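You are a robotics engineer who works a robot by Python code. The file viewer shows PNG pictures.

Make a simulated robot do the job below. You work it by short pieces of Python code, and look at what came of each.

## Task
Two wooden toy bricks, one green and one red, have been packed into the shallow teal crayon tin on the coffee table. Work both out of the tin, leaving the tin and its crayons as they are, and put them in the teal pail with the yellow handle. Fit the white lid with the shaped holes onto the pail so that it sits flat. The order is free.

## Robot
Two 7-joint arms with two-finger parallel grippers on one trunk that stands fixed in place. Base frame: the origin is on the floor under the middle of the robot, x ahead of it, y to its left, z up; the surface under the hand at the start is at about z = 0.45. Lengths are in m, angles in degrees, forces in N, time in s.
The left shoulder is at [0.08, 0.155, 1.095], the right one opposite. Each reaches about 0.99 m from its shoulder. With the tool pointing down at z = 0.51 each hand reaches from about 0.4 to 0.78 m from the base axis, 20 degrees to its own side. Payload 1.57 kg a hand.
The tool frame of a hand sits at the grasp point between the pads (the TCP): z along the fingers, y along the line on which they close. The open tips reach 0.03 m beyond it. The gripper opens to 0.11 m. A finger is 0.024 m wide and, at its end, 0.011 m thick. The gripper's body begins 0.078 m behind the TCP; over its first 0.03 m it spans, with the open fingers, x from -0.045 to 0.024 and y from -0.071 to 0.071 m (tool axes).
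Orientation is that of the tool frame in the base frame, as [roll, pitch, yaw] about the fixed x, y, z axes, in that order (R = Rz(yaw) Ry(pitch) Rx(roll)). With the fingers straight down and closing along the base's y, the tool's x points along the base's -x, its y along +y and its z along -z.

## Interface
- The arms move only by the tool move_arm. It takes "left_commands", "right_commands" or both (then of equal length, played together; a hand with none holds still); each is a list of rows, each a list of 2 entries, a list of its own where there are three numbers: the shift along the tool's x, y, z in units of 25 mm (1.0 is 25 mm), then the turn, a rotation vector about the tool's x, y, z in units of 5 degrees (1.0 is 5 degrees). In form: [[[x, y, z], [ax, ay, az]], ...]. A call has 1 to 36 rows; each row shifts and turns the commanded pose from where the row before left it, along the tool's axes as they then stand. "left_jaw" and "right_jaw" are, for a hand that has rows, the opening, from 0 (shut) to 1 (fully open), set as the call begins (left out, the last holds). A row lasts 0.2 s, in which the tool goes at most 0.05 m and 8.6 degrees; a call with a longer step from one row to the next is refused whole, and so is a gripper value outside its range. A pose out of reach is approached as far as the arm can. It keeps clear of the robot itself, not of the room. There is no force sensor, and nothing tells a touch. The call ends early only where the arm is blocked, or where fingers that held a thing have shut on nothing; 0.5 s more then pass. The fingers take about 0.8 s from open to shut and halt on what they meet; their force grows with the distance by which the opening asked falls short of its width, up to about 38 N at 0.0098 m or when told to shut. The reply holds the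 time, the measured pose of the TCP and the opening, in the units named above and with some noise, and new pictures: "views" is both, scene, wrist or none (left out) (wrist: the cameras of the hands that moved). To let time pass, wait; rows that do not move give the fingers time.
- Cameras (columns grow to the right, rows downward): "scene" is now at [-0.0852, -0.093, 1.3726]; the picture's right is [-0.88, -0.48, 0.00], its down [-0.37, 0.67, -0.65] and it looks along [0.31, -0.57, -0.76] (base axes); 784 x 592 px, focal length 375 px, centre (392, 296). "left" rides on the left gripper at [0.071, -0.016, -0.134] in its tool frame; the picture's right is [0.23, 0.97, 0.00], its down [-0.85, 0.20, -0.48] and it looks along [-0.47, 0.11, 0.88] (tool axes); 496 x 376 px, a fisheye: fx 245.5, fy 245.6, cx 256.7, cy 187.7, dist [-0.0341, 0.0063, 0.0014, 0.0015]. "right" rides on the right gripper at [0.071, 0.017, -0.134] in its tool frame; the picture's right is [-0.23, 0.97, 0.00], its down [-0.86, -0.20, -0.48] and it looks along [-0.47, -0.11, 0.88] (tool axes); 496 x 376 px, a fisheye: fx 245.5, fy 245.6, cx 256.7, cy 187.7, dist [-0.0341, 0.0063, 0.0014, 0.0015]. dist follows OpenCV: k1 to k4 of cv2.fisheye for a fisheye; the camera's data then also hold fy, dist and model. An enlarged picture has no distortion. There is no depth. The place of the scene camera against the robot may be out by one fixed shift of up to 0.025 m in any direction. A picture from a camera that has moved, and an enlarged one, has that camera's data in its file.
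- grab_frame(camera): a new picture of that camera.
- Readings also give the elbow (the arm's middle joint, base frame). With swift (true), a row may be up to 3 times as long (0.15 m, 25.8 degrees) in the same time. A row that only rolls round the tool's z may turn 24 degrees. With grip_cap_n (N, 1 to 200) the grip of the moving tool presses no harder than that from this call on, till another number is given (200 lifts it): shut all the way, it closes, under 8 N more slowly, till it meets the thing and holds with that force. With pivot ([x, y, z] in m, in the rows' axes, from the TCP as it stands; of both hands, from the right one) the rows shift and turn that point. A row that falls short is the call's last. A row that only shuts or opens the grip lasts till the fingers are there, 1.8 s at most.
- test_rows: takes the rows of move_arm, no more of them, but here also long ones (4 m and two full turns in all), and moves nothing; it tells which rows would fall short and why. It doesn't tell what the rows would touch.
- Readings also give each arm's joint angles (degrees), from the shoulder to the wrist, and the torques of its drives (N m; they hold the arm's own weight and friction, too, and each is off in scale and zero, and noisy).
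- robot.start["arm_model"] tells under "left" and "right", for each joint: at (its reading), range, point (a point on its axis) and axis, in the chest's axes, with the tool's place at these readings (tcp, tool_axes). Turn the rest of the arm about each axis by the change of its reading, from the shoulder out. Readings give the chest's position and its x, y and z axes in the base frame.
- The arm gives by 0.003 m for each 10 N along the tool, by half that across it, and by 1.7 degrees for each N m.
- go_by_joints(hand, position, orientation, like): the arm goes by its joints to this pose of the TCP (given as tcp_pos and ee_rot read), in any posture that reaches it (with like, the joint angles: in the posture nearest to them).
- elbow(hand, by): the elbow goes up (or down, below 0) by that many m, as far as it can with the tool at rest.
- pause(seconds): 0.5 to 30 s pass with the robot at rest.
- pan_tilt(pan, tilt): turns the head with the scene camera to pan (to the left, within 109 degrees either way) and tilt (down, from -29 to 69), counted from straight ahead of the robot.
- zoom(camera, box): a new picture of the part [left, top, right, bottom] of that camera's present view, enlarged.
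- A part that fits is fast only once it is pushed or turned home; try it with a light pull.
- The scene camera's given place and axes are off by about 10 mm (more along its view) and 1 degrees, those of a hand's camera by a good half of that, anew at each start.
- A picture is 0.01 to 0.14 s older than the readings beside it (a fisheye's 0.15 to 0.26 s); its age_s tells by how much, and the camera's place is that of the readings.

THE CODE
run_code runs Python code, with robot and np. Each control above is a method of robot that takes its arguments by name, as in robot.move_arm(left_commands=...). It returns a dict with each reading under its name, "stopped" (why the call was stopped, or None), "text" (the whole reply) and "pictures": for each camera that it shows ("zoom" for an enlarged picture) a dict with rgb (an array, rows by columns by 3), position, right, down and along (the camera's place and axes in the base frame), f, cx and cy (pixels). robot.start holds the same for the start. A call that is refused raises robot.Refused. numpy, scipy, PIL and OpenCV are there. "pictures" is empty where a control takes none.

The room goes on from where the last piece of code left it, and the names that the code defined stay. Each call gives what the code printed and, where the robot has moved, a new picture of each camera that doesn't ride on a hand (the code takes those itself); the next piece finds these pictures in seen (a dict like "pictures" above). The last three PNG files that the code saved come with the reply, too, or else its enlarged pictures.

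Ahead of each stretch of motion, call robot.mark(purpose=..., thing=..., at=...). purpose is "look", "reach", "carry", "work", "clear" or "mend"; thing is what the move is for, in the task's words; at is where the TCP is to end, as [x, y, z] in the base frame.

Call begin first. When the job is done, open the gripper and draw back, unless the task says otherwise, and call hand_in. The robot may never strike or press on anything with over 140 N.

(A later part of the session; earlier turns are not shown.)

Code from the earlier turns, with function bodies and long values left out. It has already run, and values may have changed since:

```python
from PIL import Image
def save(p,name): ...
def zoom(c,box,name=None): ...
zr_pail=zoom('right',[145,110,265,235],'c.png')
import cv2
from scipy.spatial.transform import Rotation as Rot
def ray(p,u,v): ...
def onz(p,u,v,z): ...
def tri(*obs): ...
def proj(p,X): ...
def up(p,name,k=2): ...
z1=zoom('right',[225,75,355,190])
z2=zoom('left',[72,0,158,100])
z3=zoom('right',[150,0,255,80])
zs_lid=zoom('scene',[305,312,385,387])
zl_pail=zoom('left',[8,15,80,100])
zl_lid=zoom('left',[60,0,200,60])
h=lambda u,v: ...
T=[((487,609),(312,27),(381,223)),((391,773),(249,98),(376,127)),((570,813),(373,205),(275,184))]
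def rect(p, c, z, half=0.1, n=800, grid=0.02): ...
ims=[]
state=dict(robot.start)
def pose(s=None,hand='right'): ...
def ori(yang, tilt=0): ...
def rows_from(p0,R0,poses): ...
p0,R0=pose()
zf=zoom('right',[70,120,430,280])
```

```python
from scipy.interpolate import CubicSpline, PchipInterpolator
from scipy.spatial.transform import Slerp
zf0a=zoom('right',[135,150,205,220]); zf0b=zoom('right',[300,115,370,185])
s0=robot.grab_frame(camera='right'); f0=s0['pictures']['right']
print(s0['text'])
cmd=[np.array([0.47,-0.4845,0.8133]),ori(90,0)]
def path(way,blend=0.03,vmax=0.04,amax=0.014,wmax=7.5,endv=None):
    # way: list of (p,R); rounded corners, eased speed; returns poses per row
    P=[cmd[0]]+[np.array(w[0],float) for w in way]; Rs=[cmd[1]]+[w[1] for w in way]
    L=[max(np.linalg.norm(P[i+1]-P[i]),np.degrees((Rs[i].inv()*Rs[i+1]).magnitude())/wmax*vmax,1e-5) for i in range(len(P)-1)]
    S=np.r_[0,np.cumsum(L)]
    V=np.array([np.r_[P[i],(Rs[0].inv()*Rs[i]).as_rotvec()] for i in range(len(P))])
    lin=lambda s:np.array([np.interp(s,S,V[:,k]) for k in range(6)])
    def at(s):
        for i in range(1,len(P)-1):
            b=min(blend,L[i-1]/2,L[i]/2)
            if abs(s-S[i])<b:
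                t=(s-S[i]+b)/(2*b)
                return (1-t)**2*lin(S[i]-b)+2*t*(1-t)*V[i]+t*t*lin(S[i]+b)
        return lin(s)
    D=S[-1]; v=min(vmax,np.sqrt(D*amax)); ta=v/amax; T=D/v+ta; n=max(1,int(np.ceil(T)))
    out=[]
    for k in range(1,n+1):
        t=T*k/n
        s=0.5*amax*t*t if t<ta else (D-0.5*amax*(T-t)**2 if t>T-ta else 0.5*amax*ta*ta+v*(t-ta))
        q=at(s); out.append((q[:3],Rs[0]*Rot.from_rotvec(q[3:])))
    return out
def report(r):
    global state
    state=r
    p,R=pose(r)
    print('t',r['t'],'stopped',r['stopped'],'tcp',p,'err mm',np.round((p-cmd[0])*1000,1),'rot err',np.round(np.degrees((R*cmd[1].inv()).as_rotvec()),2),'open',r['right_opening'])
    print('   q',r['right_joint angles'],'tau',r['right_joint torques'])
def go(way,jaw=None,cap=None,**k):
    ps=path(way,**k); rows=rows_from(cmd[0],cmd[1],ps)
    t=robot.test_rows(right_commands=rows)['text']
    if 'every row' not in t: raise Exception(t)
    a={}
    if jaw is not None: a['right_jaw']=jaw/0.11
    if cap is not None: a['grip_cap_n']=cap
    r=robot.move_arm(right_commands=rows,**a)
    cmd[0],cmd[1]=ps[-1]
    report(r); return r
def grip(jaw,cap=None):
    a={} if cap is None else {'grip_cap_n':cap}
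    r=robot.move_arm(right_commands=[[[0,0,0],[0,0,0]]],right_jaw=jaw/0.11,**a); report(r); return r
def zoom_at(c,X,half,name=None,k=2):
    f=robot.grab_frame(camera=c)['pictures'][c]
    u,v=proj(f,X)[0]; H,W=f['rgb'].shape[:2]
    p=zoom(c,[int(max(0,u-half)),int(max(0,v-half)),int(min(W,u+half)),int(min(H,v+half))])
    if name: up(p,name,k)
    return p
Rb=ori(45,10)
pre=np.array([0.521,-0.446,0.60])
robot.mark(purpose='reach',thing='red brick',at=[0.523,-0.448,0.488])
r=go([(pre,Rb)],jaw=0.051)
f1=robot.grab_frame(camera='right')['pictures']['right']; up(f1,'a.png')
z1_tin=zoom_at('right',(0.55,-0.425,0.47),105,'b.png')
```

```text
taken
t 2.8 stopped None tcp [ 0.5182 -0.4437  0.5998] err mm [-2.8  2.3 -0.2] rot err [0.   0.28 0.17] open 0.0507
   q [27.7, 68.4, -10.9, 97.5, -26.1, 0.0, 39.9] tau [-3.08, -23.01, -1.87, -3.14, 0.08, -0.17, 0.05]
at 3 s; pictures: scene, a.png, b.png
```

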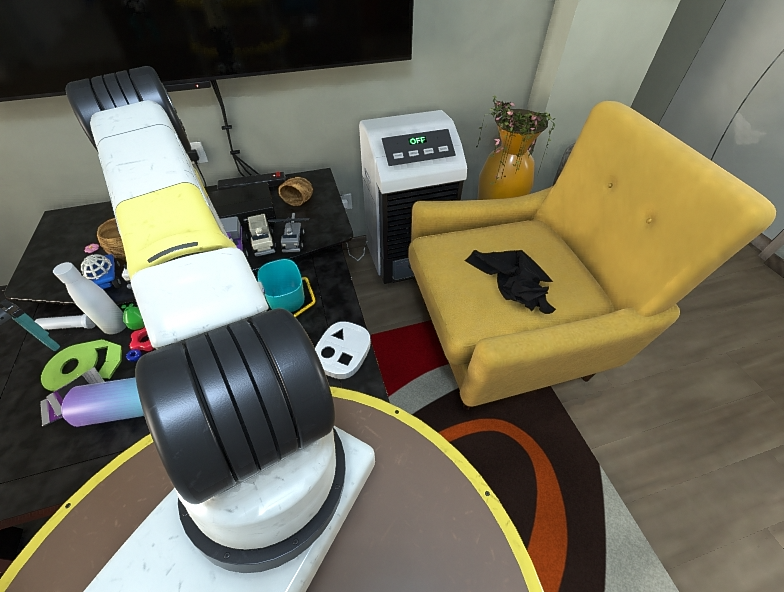

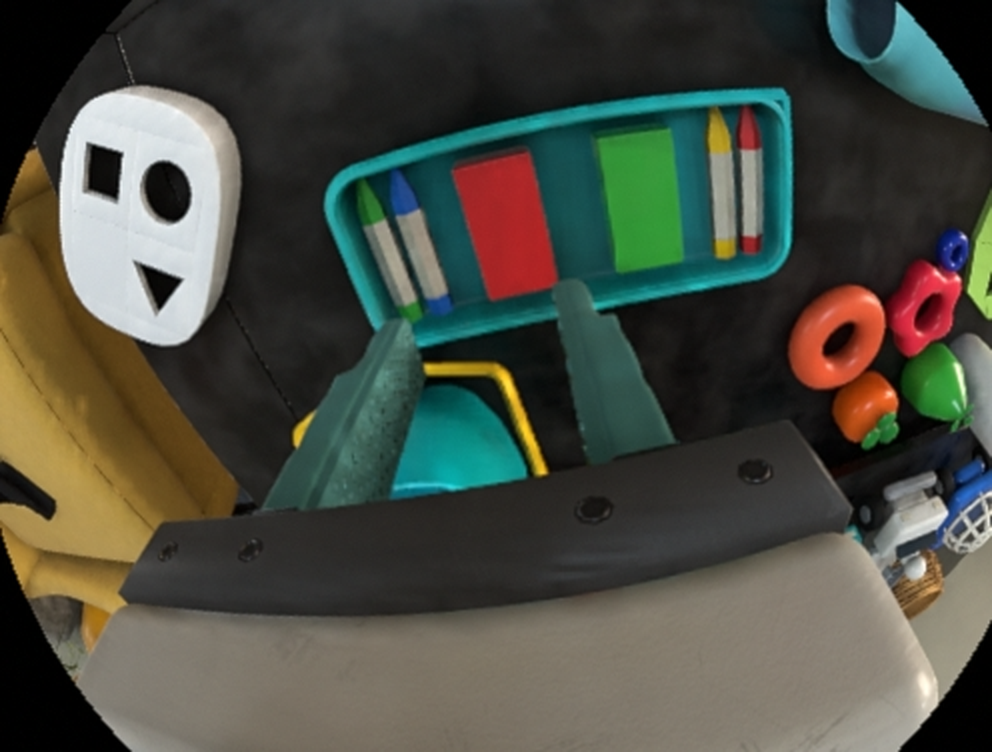

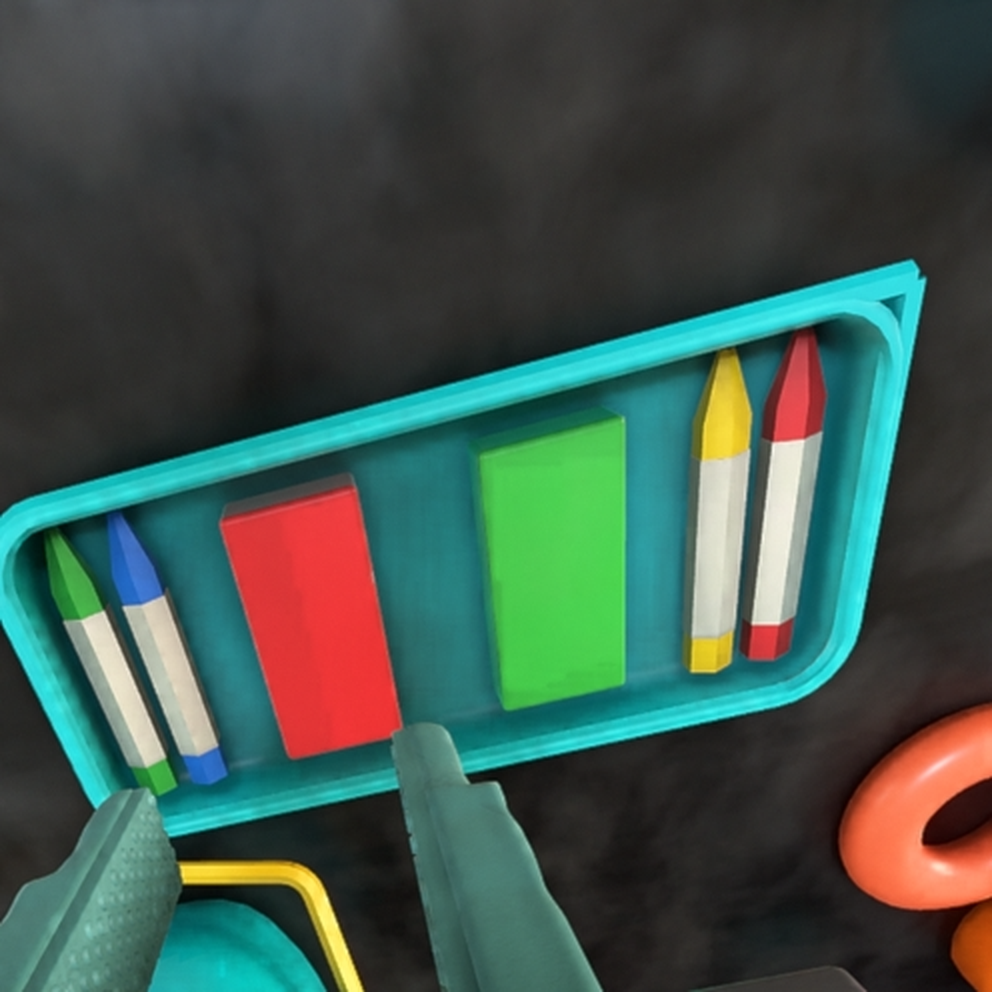

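```python
def camT(p):
    M=np.stack([p['right'],p['down'],p['along']],1); return np.array(p['position']),Rot.from_matrix(M)
for f,s in ((f0,robot.start),(f1,state)):
    pc,Rc=camT(f); pt,Rt=pose(s)
    print(Rt.inv().apply(pc-pt),(Rt.inv()*Rc).as_matrix().T.ravel())
print(r['text'])
z1_red=zoom_at('right',(0.526,-0.451,0.47),52,'a.png')
z1_grn=zoom_at('right',(0.578,-0.399,0.47),52,'b.png')
z1_lid=zoom_at('right',(0.307,-0.55,0.476),60,'c.png')
zs_pail=zoom('scene',[245,250,325,320])
z1_f=zoom('right',[160,120,330,240])
```

```text
[ 0.071   0.0174 -0.1338] [-0.2267  0.974   0.0017 -0.8555 -0.1983 -0.4783 -0.4656 -0.1099  0.8782]
[ 0.0694  0.0152 -0.1343] [-0.2273  0.9738 -0.0009 -0.8563 -0.2003 -0.4761 -0.4639 -0.1075  0.8794]
t: 2.8
left_tcp_pos: [0.6313, -0.0697, 0.8374]
left_ee_rot: [179.9, -0.1, 179.9]
left_opening: 0.1098
left_joint angles: [-24.9, 54.8, -5.0, 86.7, -6.7, 42.1, 27.0]
left_joint torques: [-4.87, -22.86, 0.37, -6.21, -0.11, 0.28, 0.32]
left_elbow: [0.3909, 0.0483, 1.3086]
right_tcp_pos: [0.5182, -0.4437, 0.5998]
right_ee_rot: [-179.8, 9.8, 135.2]
right_opening: 0.0507
right_joint angles: [27.7, 68.4, -10.9, 97.5, -26.1, 0.0, 39.9]
right_joint torques: [-3.08, -23.01, -1.87, -3.14, 0.08, -0.17, 0.05]
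right_elbow: [0.4114, -0.3544, 1.1748]
right joints allow a turn about the tool's z of: [320.0, -350.0]
chest position: [0.084, -0.0019, 1.0994]
chest axes: [[1.0, 0.0001, -0.0038], [-0.0001, 1.0, 0.0014], [0.0038, -0.0014, 1.0]]
head pan, tilt: [-61.1, 49.3]
at 3 s; pictures: a.png, b.png, c.png
```

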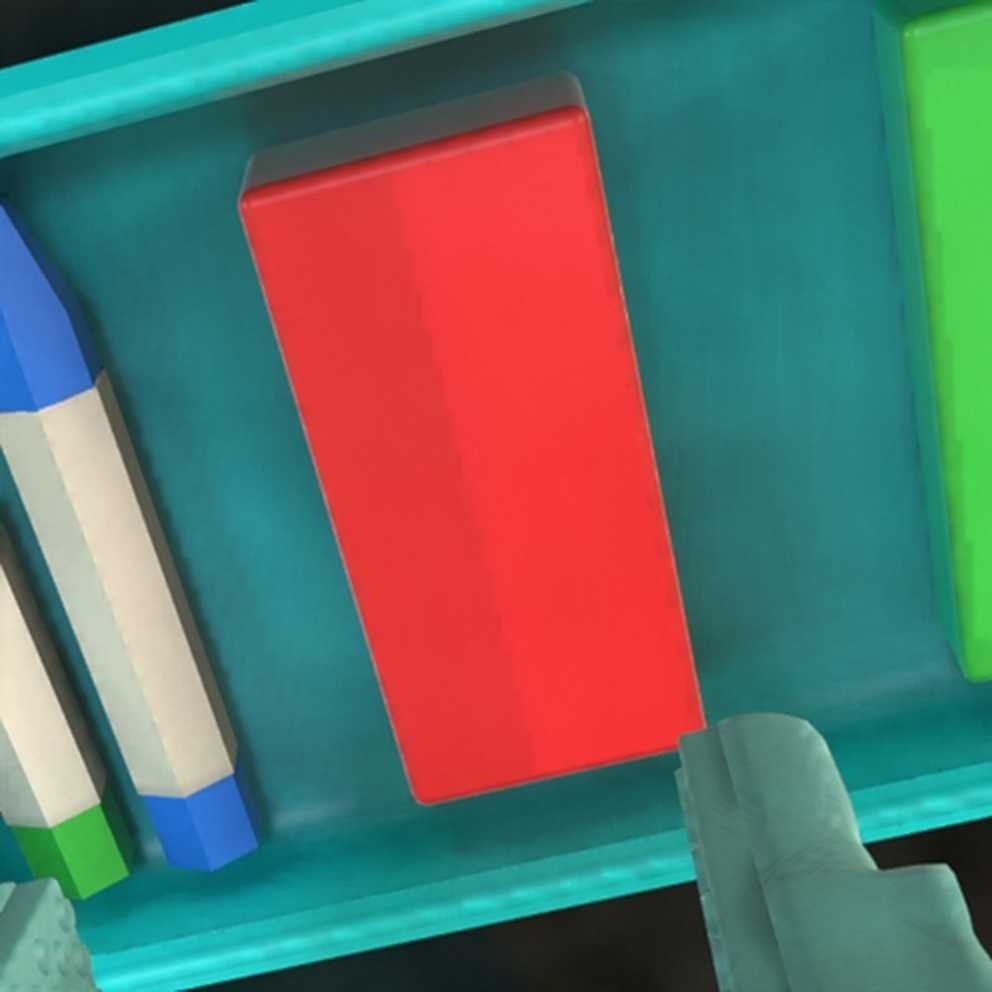

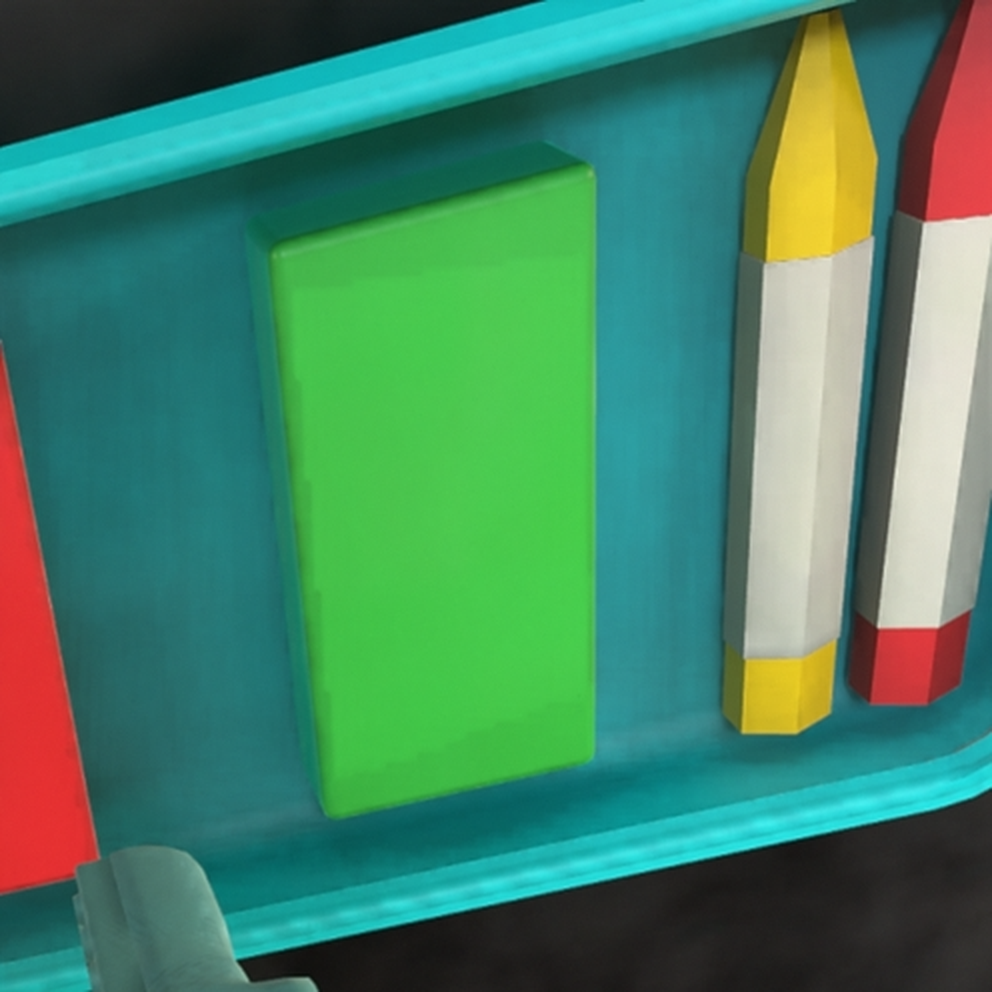

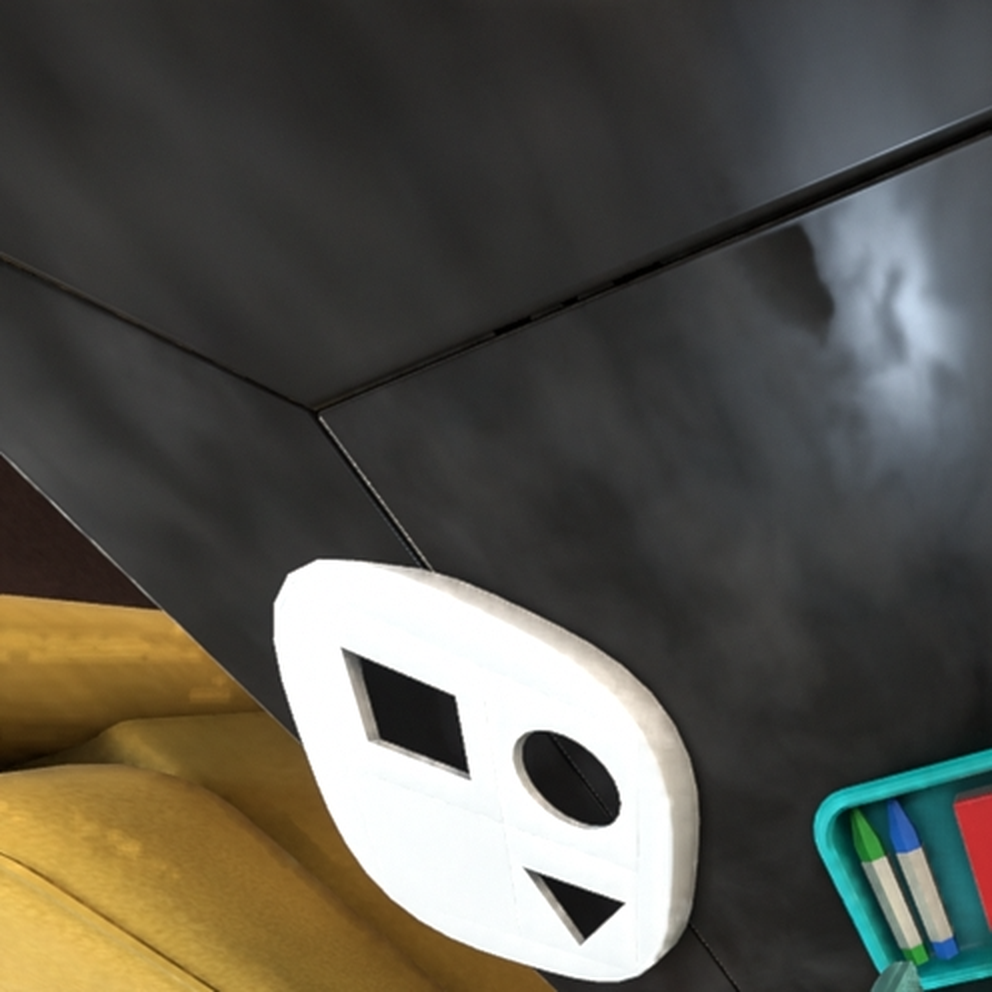

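```python
Mc=Rot.from_matrix(np.array([[-0.2267,0.974,0.0],[-0.8555,-0.1991,-0.478],[-0.4656,-0.1083,0.8784]]).T); tc=np.array([0.071,0.017,-0.134])
def tool_of(p):
    pc,Rc=camT(p); Rt=Rc*Mc.inv(); return pc-Rt.apply(tc),Rt
for p in (f0,f1,z1_red,z1_f):
    pt,Rt=tool_of(p); print(pt,Rt.as_euler('xyz',degrees=True))
za=zoom('right',[170,145,230,205]); zb=zoom('right',[262,125,322,185])
Image.fromarray(np.vstack([np.hstack([zf0a['rgb'],zf0b['rgb']]),np.hstack([za['rgb'],zb['rgb']])])).save('a.png')
up(zs_pail,'b.png',1)
obs={
'r1':[(z1,(407,346)),(z1_red,(240,196)),(z2,(513,358))],
'r2':[(z1,(521,423)),(z1_red,(584,104)),(z2,(607,477))],
'r4':[(z1,(254,584)),(z1_red,(417,806)),(z2,(386,511))],
'g1':[(z1,(619,487)),(z1_grn,(271,246)),(z2,(684,580))],
'g3':[(z1,(565,770)),(z1_grn,(595,760)),(z2,(642,803))],
'g4':[(z1,(456,704)),(z1_grn,(329,820)),(z2,(559,709))],
't1':[(z3,(487,609)),(z1_lid,(523,866)),(zl_pail,(312,27))],
't2':[(z3,(391,773)),(z1_lid,(580,946)),(zl_pail,(249,98))],
't3':[(z3,(570,813)),(z1_lid,(625,904)),(zl_pail,(373,205))],
's1':[(z3,(526,282)),(z1_lid,(341,648))],
's2':[(z3,(670,214)),(z1_lid,(455,696))],
's3':[(z3,(733,408)),(z1_lid,(471,780))],
's4':[(z3,(595,471)),(z1_lid,(369,739))],
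'j':[(z3,(925,52)),(z1_lid,(316,413))],
}
for k,o in obs.items():
    print(k,tri(*[(p,*h(*uv)) for p,uv in o[:2]]),tri(*[(p,*h(*uv)) for p,uv in o]))
```

```text
[ 0.4699 -0.4845  0.8132] [180.   0. 180.]
[ 0.5179 -0.4458  0.6002] [-179.8802    9.693   135.1611]
[ 0.5179 -0.4458  0.6002] [-179.8802    9.693   135.1611]
[ 0.5179 -0.4458  0.6002] [-179.8802    9.693   135.1611]
r1 (array([ 0.4823, -0.4352,  0.4617]), [0.0035, 0.0035]) (array([ 0.4811, -0.4348,  0.4732]), [0.0034, 0.0047, 0.0015])
r2 (array([ 0.5126, -0.4063,  0.4538]), [0.0034, 0.0034]) (array([ 0.5087, -0.4066,  0.4731]), [0.0039, 0.0047, 0.0012])
r4 (array([ 0.5409, -0.4938,  0.4607]), [0.0024, 0.0024]) (array([ 0.5382, -0.4922,  0.4705]), [0.0024, 0.0039, 0.0019])
g1 (array([ 0.5417, -0.3791,  0.4432]), [0.0026, 0.0026]) (array([ 0.5339, -0.3817,  0.4724]), [0.0033, 0.0047, 0.0015])
g3 (array([ 0.6297, -0.409 ,  0.4514]), [0.0006, 0.0006]) (array([ 0.6193, -0.4093,  0.4707]), [0.0026, 0.0033, 0.0013])
g4 (array([ 0.5991, -0.4399,  0.4514]), [0.0003, 0.0003]) (array([ 0.5912, -0.4389,  0.4693]), [0.0022, 0.0037, 0.0018])
t1 (array([ 0.3119, -0.5721,  0.4773]), [0.0045, 0.0045]) (array([ 0.3131, -0.571 ,  0.4818]), [0.0042, 0.0052, 0.002])
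t2 (array([ 0.3383, -0.6089,  0.4773]), [0.0041, 0.0041]) (array([ 0.339 , -0.6075,  0.4816]), [0.0039, 0.0048, 0.0021])
t3 (array([ 0.3567, -0.5679,  0.4779]), [0.0041, 0.0041]) (array([ 0.3574, -0.567 ,  0.4819]), [0.0039, 0.0048, 0.0017])
s1 (array([ 0.2445, -0.5308,  0.4585]), [0.0196, 0.0196]) (array([ 0.2445, -0.5308,  0.4585]), [0.0196, 0.0196])
s2 (array([ 0.2515, -0.5168,  0.4396]), [0.0068, 0.0068]) (array([ 0.2515, -0.5168,  0.4396]), [0.0068, 0.0068])
s3 (array([ 0.3065, -0.5077,  0.511 ]), [0.0078, 0.0078]) (array([ 0.3065, -0.5077,  0.511 ]), [0.0078, 0.0078])
s4 (array([ 0.2948, -0.5237,  0.5134]), [0.0146, 0.0146]) (array([ 0.2948, -0.5237,  0.5134]), [0.0146, 0.0146])
j (array([ 0.2346, -0.443 ,  0.4516]), [0.0045, 0.0045]) (array([ 0.2346, -0.443 ,  0.4516]), [0.0045, 0.0045])
at 3 s; pictures: a.png, b.png
```

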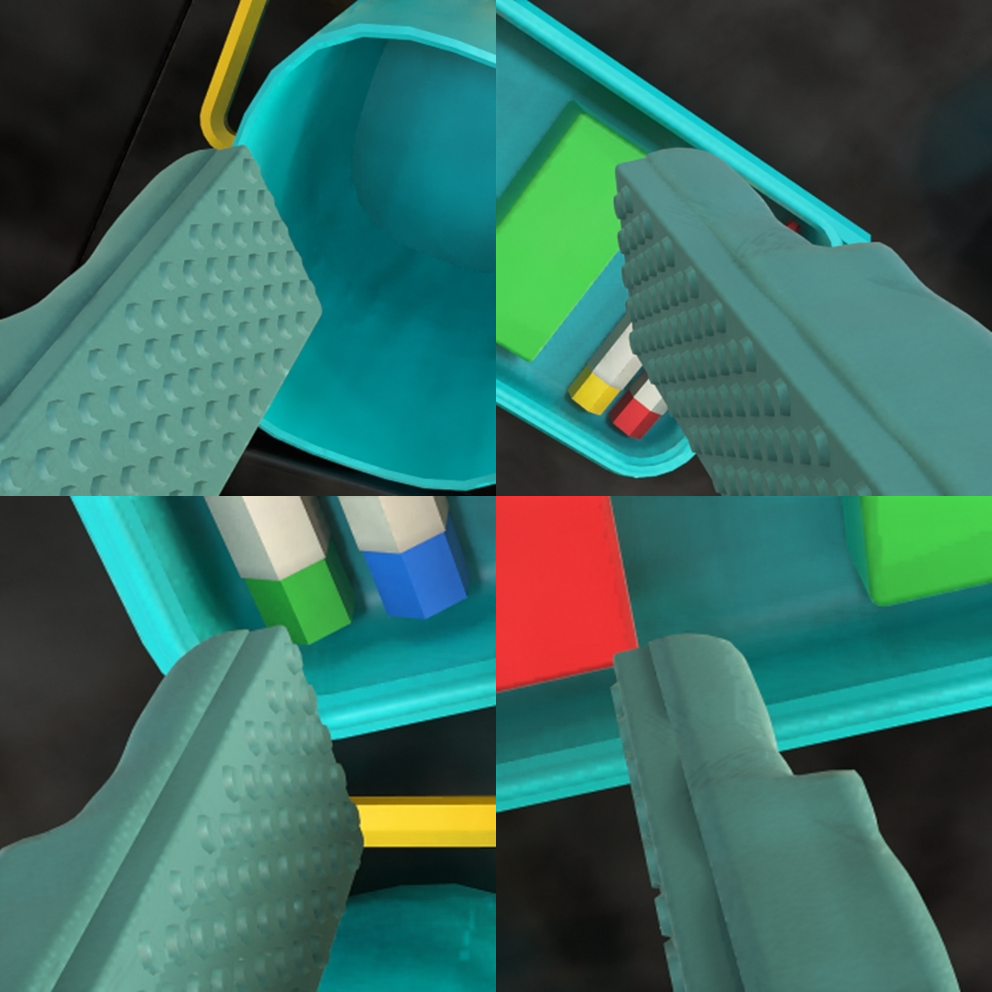

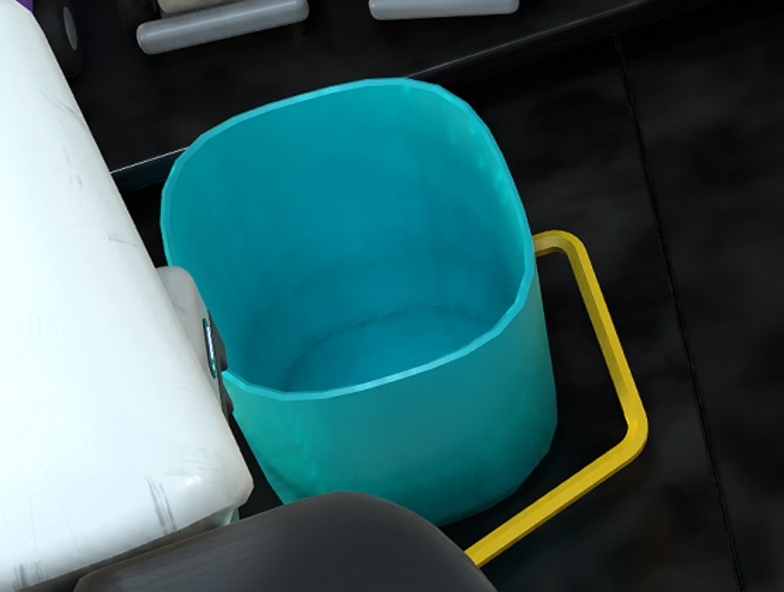

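```python
from scipy.optimize import least_squares
obs['s1']=[(z3,(526,282)),(z1_lid,(369,739))]
obs['s2']=[(z3,(670,214)),(z1_lid,(341,648))]
obs['s3']=[(z3,(733,408)),(z1_lid,(455,696))]
obs['s4']=[(z3,(595,471)),(z1_lid,(471,780))]
obs['r3']=[(z1,(364,653)),(z2,(481,620))]
obs['g2']=[(z1_grn,(596,165)),(z2,(762,683))]
OB={k:[(p,h(*uv)) for p,uv in o] for k,o in obs.items()}
for k,uv in dict(t1=(381,223),t2=(376,127),t3=(275,184),s4=(372,314),s1=(459,347),s2=(414,425),s3=(326,391)).items(): OB[k].append((zs_lid,uv))
FO=[(zf0a,(245,145),-0.055,1),(zf0a,(322,310),-0.055,-1),(zf0b,(616-496,165),0.055,1),(za,(285,626-496),-0.0254,1),(zb,(614-496,654-496),0.0254,1)]
def which(p):
    if np.linalg.norm(p['position']-z2['position'])<0.003: return 1
    if p['position'][2]>1.3: return 2
    return 0
def adj(p,d):
    pc,Rc=camT(p); q=dict(p); M=(Rc*Rot.from_rotvec(d[3:])).as_matrix()
    q['position']=pc+Rc.apply(d[:3]); q['right'],q['down'],q['along']=M.T; return q
key=lambda p:tuple(np.round(p['position'],4))
def bundle():
    global CAL,PN,PT,FG
    names=list(OB); X0=np.array([tri(*[(p,*uv) for p,uv in OB[k]])[0] for k in names])
    keys=sorted({key(p) for k in names for p,_ in OB[k] if which(p)==0})
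    n=len(keys)
    def un(x): return x[:18].reshape(3,6),x[18:20],x[20:20+6*n].reshape(n,6),x[20+6*n:].reshape(-1,3)
    def res(x,verbose=False):
        C,F,N,X=un(x); r=[]; cache={}
        for k,Xk in zip(names,X):
            e=[]
            for p,uv in OB[k]:
                if id(p) not in cache:
                    w=which(p); cache[id(p)]=adj(p,C[w]+(N[keys.index(key(p))] if w==0 else 0))
                e.append((proj(cache[id(p)],Xk)[0]-uv)); r.append(e[-1]/(1.3 if k[0] in 'rg' else 0.7))
            if verbose: print(k,Xk,np.round([np.linalg.norm(a) for a in e],1))
        for p,uv,y,s in FO:
            pt,Rt=tool_of(p); e=proj(adj(p,C[0]),pt+Rt.apply([s*F[0],y,F[1]]))[0]-uv; r.append(e/4)
            if verbose: print('finger',e)
        for g in ('r','g','st'):
            zz=np.array([Xk[2] for k,Xk in zip(names,X) if k[0] in g and len(k)==2]); r.append((zz-zz.mean())/0.0005)
        r.append((F-[0.011,0.03])/[0.003,0.001])
        r+= [C[0]/([.004]*3+[.008]*3),C[1]/([.004]*3+[.008]*3),C[2]/([.015]*3+[.015]*3),(N/([.0003]*3+[.0007]*3)).ravel()]
        return np.concatenate(r)
    s=least_squares(res,np.r_[np.zeros(18),0.011,0.03,np.zeros(6*n),X0.ravel()],x_scale=0.001,loss='soft_l1',f_scale=2)
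    CAL,FG,N,X=un(s.x); PN=dict(zip(keys,N)); PT=dict(zip(names,X)); res(s.x,True)
    sd=np.sqrt(np.diag(np.linalg.inv(s.jac.T@s.jac)))
    print('cost',s.cost,'\n',CAL,FG,'\nsd',sd[:6],sd[20+6*n:23+6*n],'\n',N)
def C(p):
    w=which(p); return adj(p,CAL[w]+(PN.get(key(p),0) if w==0 else 0))
bundle()
```

```text
r1 [ 0.4893 -0.43    0.4722] [0.4 0.1 0.3]
r2 [ 0.5164 -0.4024  0.4722] [0.8 0.2 0.9]
r4 [ 0.5448 -0.4855  0.472 ] [0.3 0.6 1.3]
g1 [ 0.5411 -0.3779  0.4719] [0.3 0.  0.5]
g3 [ 0.6244 -0.4054  0.4718] [1.5 1.  1.1]
g4 [ 0.5967 -0.4334  0.4718] [2.4 0.6 0.8]
t1 [ 0.3233 -0.5652  0.4777] [0.1 0.7 0.3 0.4]
t2 [ 0.349  -0.6007  0.4779] [0.3 0.3 0.3 0.3]
t3 [ 0.3672 -0.5608  0.478 ] [0.3 0.2 0.2 0.1]
s1 [ 0.2699 -0.5345  0.4777] [0.3 0.8 0.1]
s2 [ 0.2666 -0.5003  0.478 ] [0.4 0.7 0. ]
s3 [ 0.301  -0.4969  0.478 ] [0.1 0.3 0.1]
s4 [ 0.3045 -0.5311  0.4778] [0.3 0.3 0.1]
j [ 0.2449 -0.4388  0.4485] [0.1 0.1]
r3 [ 0.5729 -0.4578  0.4721] [0.3 0.3]
g2 [ 0.5689 -0.3505  0.4721] [0.3 1.1]
finger [ 0.1372 -1.3021]
finger [-0.7838  0.9218]
finger [0.3624 1.2828]
finger [ 3.9996 -2.4905]
finger [-4.0592  2.0628]
cost 17.325855112340175 
 [[ 0.009   0.0016  0.0086  0.0012 -0.0003  0.0016]
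 [-0.0033 -0.0042  0.0054 -0.0145  0.004   0.0007]
 [ 0.0059 -0.0023 -0.0076  0.0082  0.0025  0.0022]] [0.0115 0.0295] 
sd [0.0005 0.0008 0.0012 0.0024 0.0024 0.0034] [0.0006 0.0007 0.0019] 
 [[-0.     -0.     -0.0001  0.0001 -0.0001  0.0003]
 [ 0.0001  0.      0.     -0.      0.0001 -0.0003]]
at 3 s; pictures: none, as the robot has not moved
```

```python
def below(p,uv,X):
    o,d=ray(C(p),*uv); t=((X-o)[:2]@d[:2])/(d[:2]@d[:2]); return o+t*d
print(below(z2,h(638,492),PT['r2']),below(z2,h(786,688),PT['g2']),below(z1_grn,h(545,140),PT['g2']))
red=np.mean([PT['r%d'%i] for i in (1,2,3,4)],0); grn=np.mean([PT['g%d'%i] for i in (1,2,3,4)],0)
u=np.array([np.cos(np.radians(45.2)),np.sin(np.radians(45.2)),0])
print(red,grn)
for uv in [(104,372),(237,750)]: print('blue crayon edge',(onz(C(z1_red),*h(*uv),0.459)-red)@u)
for uv in [(740,252),(724,645)]: print('yellow crayon edge',(onz(C(z1_grn),*h(*uv),0.459)-grn)@u)
ims=[]
for z in (0.56,0.57):
    ims.append(np.hstack([rect(C(p),(0.585,-0.62),z,0.1,500) for p in (zr_pail,zl_pail,zs_pail)]))
Image.fromarray(np.vstack(ims)).save('b.png')
Image.fromarray(rect(C(z1_tin),(0.555,-0.42),0.465,0.14,980)).save('a.png')
```

```text
[ 0.5164 -0.4023  0.4552] [ 0.5686 -0.3505  0.4554] [ 0.5689 -0.3504  0.4522]
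[ 0.5308 -0.4439  0.4721] [ 0.5828 -0.3918  0.4719]
blue crayon edge -0.04345762511956211
blue crayon edge -0.04343340189068109
yellow crayon edge 0.042342512855293946
yellow crayon edge 0.04255109446608543
at 3 s; pictures: b.png, a.png
```

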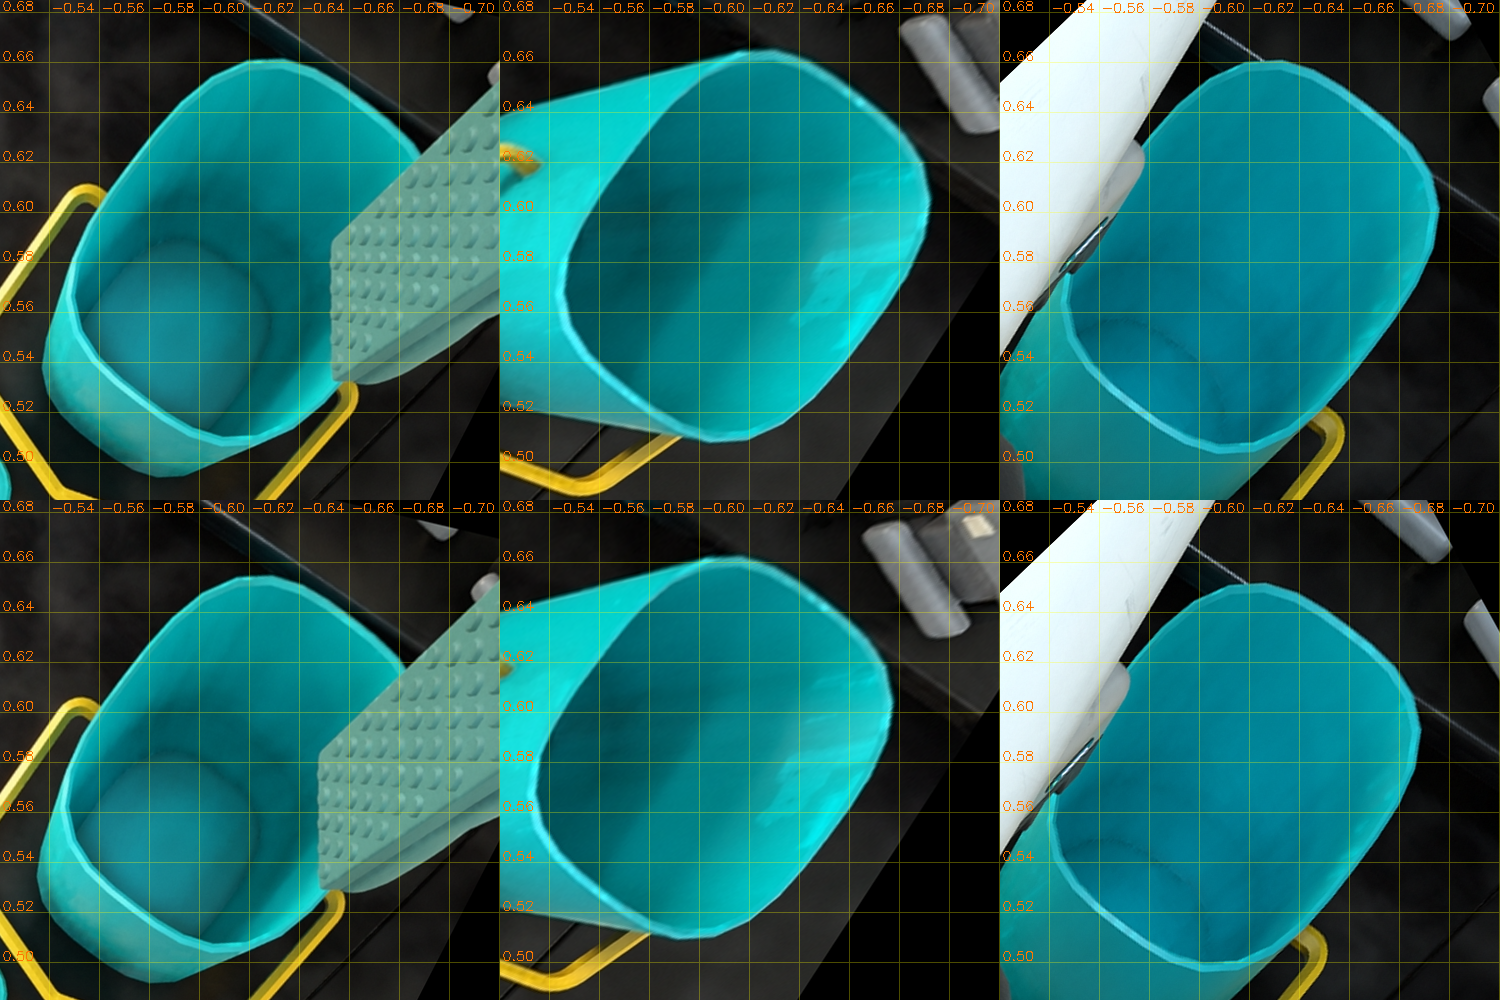

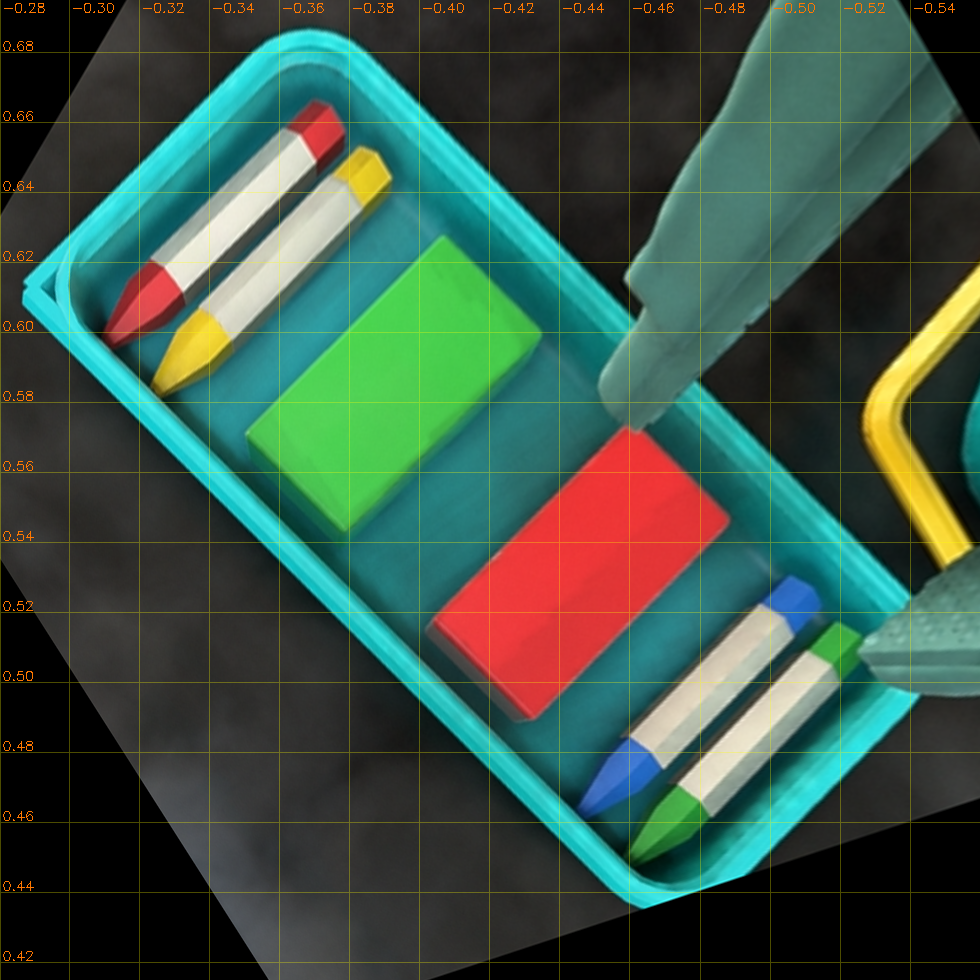

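```python
def now():
    f=robot.grab_frame(camera='right')['pictures']['right']; p,R=tool_of(f)
    print('settled',p,'err mm',np.round((p-cmd[0])*1000,1),'rot',np.round(np.degrees((R*cmd[1].inv()).as_rotvec()),2)); return p,R,f
tz=Rb.apply([0,0,1])
g_red=np.r_[red[:2],0.466]-0.024*tz
robot.mark(purpose='reach',thing='red brick',at=g_red.round(4).tolist())
r=go([(g_red+[0,0,0.022],Rb)],amax=0.01)
p,R,f2=now(); print(g_red)
z2_red=zoom_at('right',red,90,'a.png')
```

```text
t 4.5 stopped None tcp [ 0.5252 -0.4402  0.5124] err mm [-2.7  0.8  0.8] rot err [ 0.14 -0.14  0.23] open 0.0507
   q [28.4, 81.2, -11.2, 85.7, -24.3, -1.4, 40.0] tau [-2.72, -22.32, -1.1, -3.69, -0.03, -0.07, -0.02]
settled [ 0.5244 -0.4408  0.5107] err mm [-3.5  0.2 -0.9] rot [ 0.08 -0.03  0.05]
[ 0.5279 -0.441   0.4896]
at 4 s; pictures: scene, a.png
```

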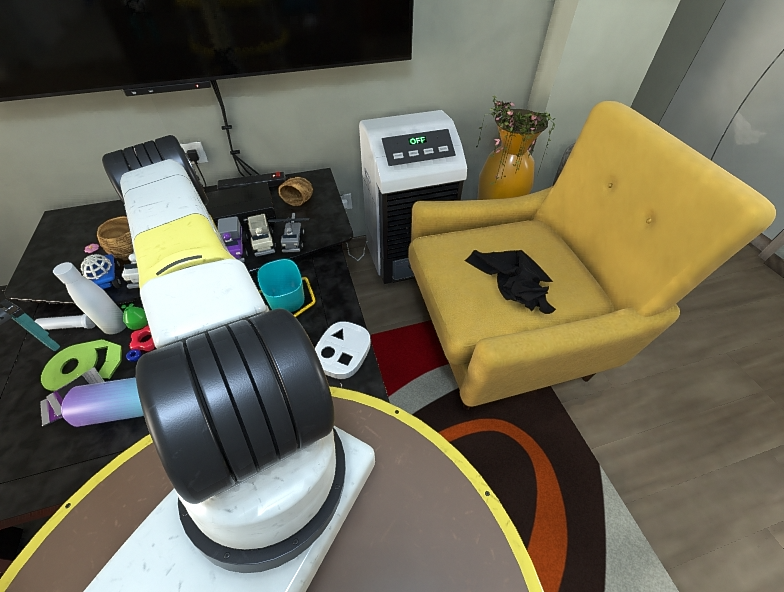

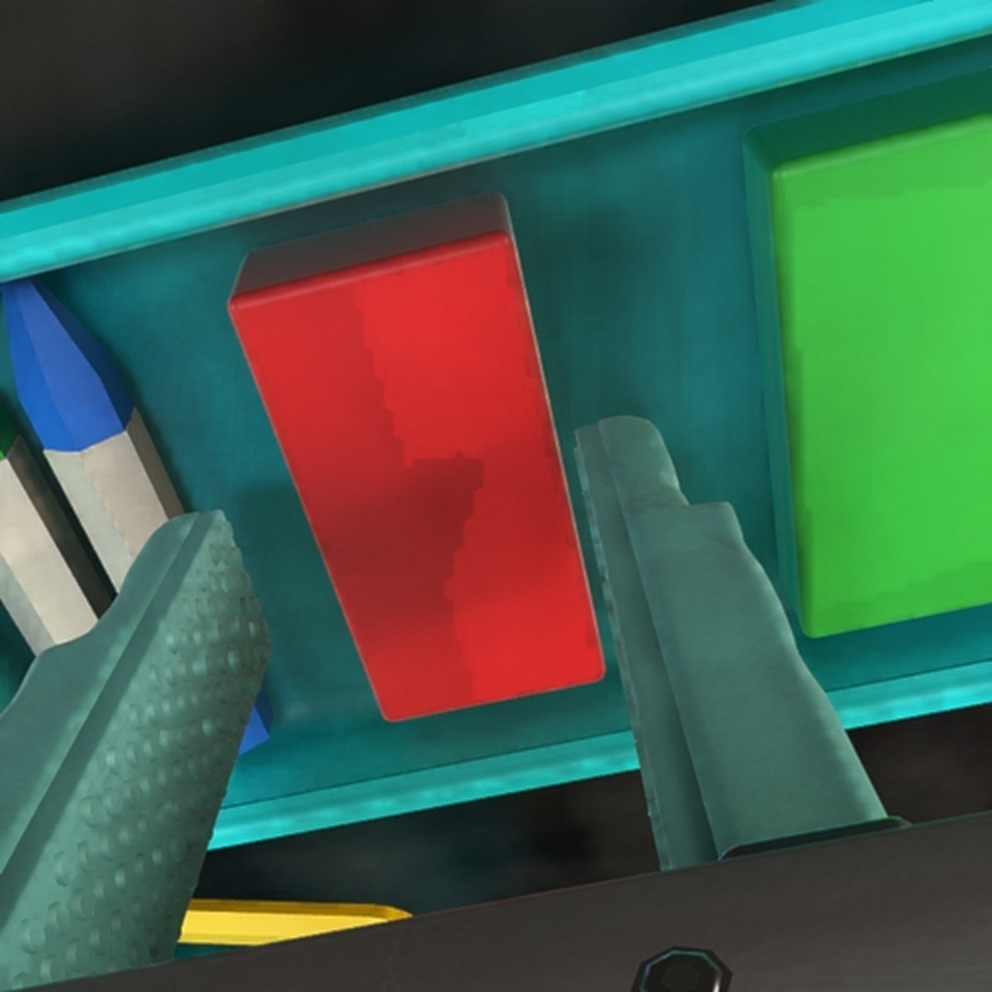

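```python
new={'r1':(228,301),'r2':(511,230),'r3':(606,680),'r4':(387,724),'g1':(774,169),'g4':(807,640)}
for k,uv in new.items():
    print(k,proj(C(z2_red),PT[k])[0]-h(*uv)); OB[k].append((z2_red,h(*uv)))
import io,contextlib
with contextlib.redirect_stdout(io.StringIO()) as s_: bundle()
print(CAL[0]); red2=np.mean([PT['r%d'%i] for i in (1,2,3,4)],0); grn=np.mean([PT['g%d'%i] for i in (1,2,3,4)],0); print(red2,grn)
print(below(z2_red,h(744,130),PT['g1']))
assert np.linalg.norm(red2-red)<0.003
red=red2
cmd[0]=cmd[0]+np.array([-0.0033,0.0002,-0.0005])
g_red=red-[0,0,0.006]-0.024*tz
r=go([(g_red,Rb)],amax=0.008)
r=grip(0,cap=20)
p,R,f3=now()
z=zoom_at('right',red,90,'a.png')
```

```text
r1 [-4.1133  0.8428]
r2 [-4.2682  0.4033]
r3 [-0.5838  1.1357]
r4 [-2.5323  0.7673]
g1 [-2.322 -1.588]
g4 [-1.3138 -0.3582]
[0.0088 0.0015 0.0083 0.0003 0.0004 0.0026]
[ 0.5314 -0.4439  0.4715] [ 0.5834 -0.3917  0.4717]
[ 0.5417 -0.3778  0.454 ]
t 5.6 stopped None tcp [ 0.5298 -0.441   0.4902] err mm [ 1.4 -0.1  1.1] rot err [ 0.14 -0.14  0.23] open 0.0507
   q [29.0, 84.6, -10.7, 81.4, -24.1, -0.4, 39.8] tau [-2.91, -22.79, -1.3, -3.6, -0.02, -0.07, -0.12]
t 7.2 stopped None tcp [ 0.5294 -0.4411  0.4903] err mm [ 1.  -0.2  1.2] rot err [0.35 0.21 0.02] open 0.0392
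   q [29.3, 84.5, -10.4, 81.3, -24.3, 0.0, 39.6] tau [-3.02, -23.68, -1.02, -3.53, 0.0, -0.1, -0.04]
settled [ 0.5285 -0.4401  0.4895] err mm [0.1 0.8 0.4] rot [0.33 0.06 0.17]
at 7 s; pictures: scene, a.png
```

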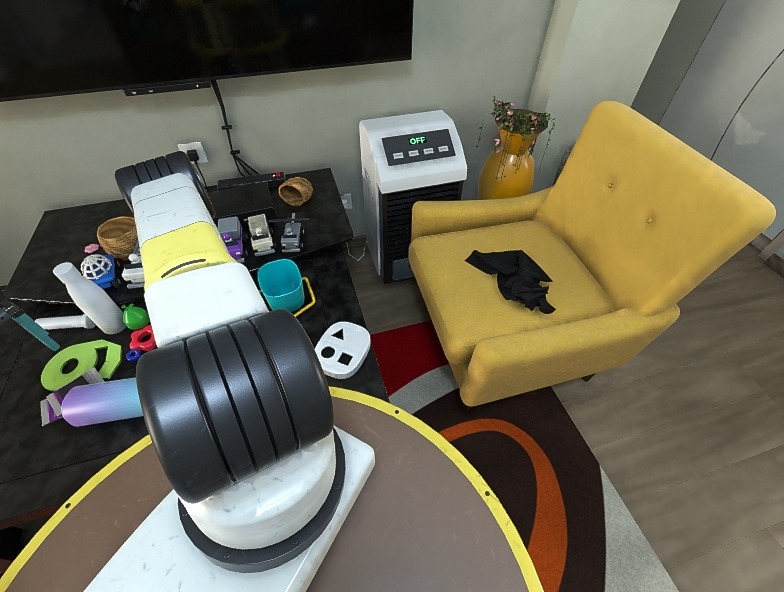

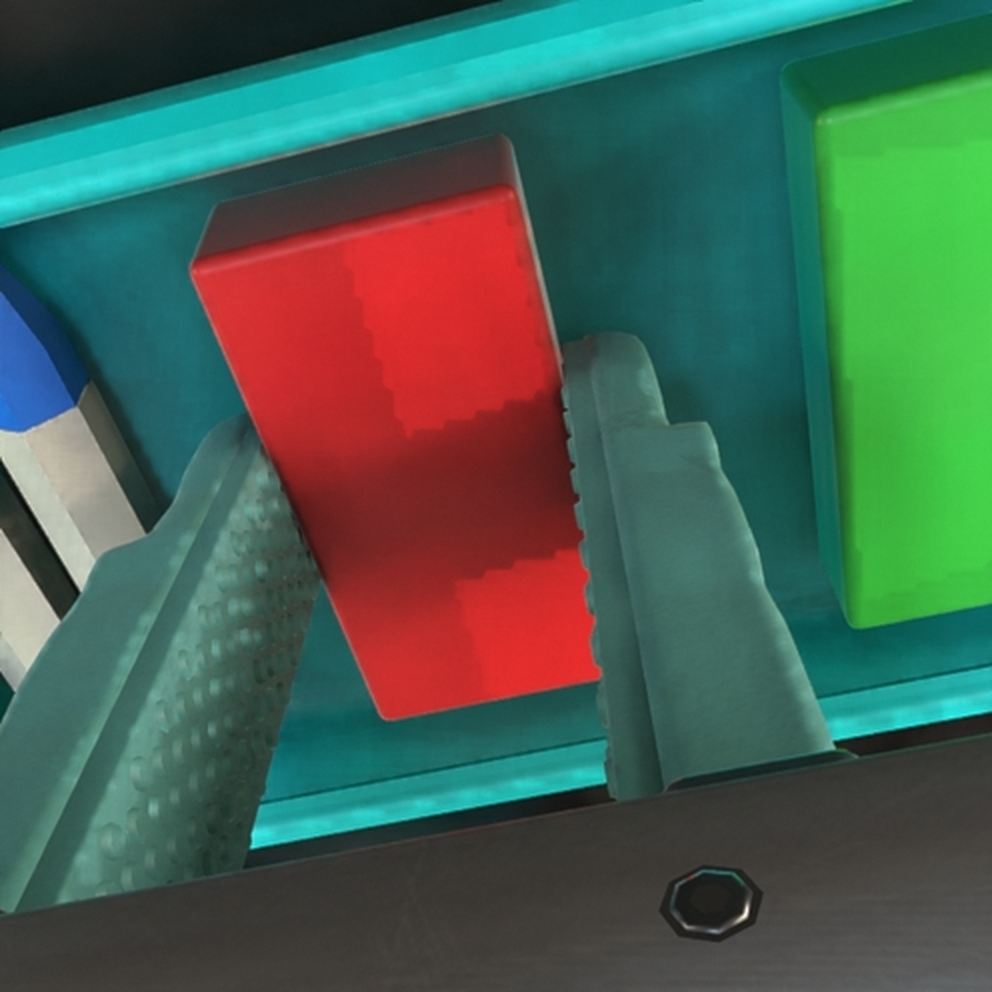

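```python
pail=np.array([0.586,-0.622,0.558]); Rp=ori(56,10)
off=-0.024*Rp.apply([0,0,1]); 
put=np.r_[pail[:2]+off[:2],0.493]
way=[(np.r_[cmd[0][:2],0.635],Rb),(np.r_[put[:2],0.635],Rp),(np.r_[put[:2],0.615],Rp)]
print(robot.test_rows(right_commands=rows_from(cmd[0],cmd[1],way+[(put,Rp)]))['text'])
robot.mark(purpose='carry',thing='red brick',at=put.round(4).tolist())
r=go(way,blend=0.06,amax=0.01,vmax=0.036)
p,R,f4=now(); up(f4,'a.png')
z4_pail=zoom_at('right',pail,135,'b.png')
zl4=zoom('left',[8,15,80,100],None); up(zl4,'c.png')
```

```text
every row is in reach
t 10.4 stopped None tcp [ 0.5839 -0.6206  0.6145] err mm [ 1.4 -0.9 -0.5] rot err [0.14 0.03 0.02] open 0.0392
   q [52.2, 77.8, 14.4, 58.5, -33.7, 31.0, 9.2] tau [-2.87, -26.92, 1.9, -7.72, 0.0, -0.15, 0.05]
settled [ 0.5831 -0.6196  0.6152] err mm [0.6 0.  0.2] rot [ 0.01 -0.02 -0.06]
at 10 s; pictures: scene, a.png, b.png, c.png
```

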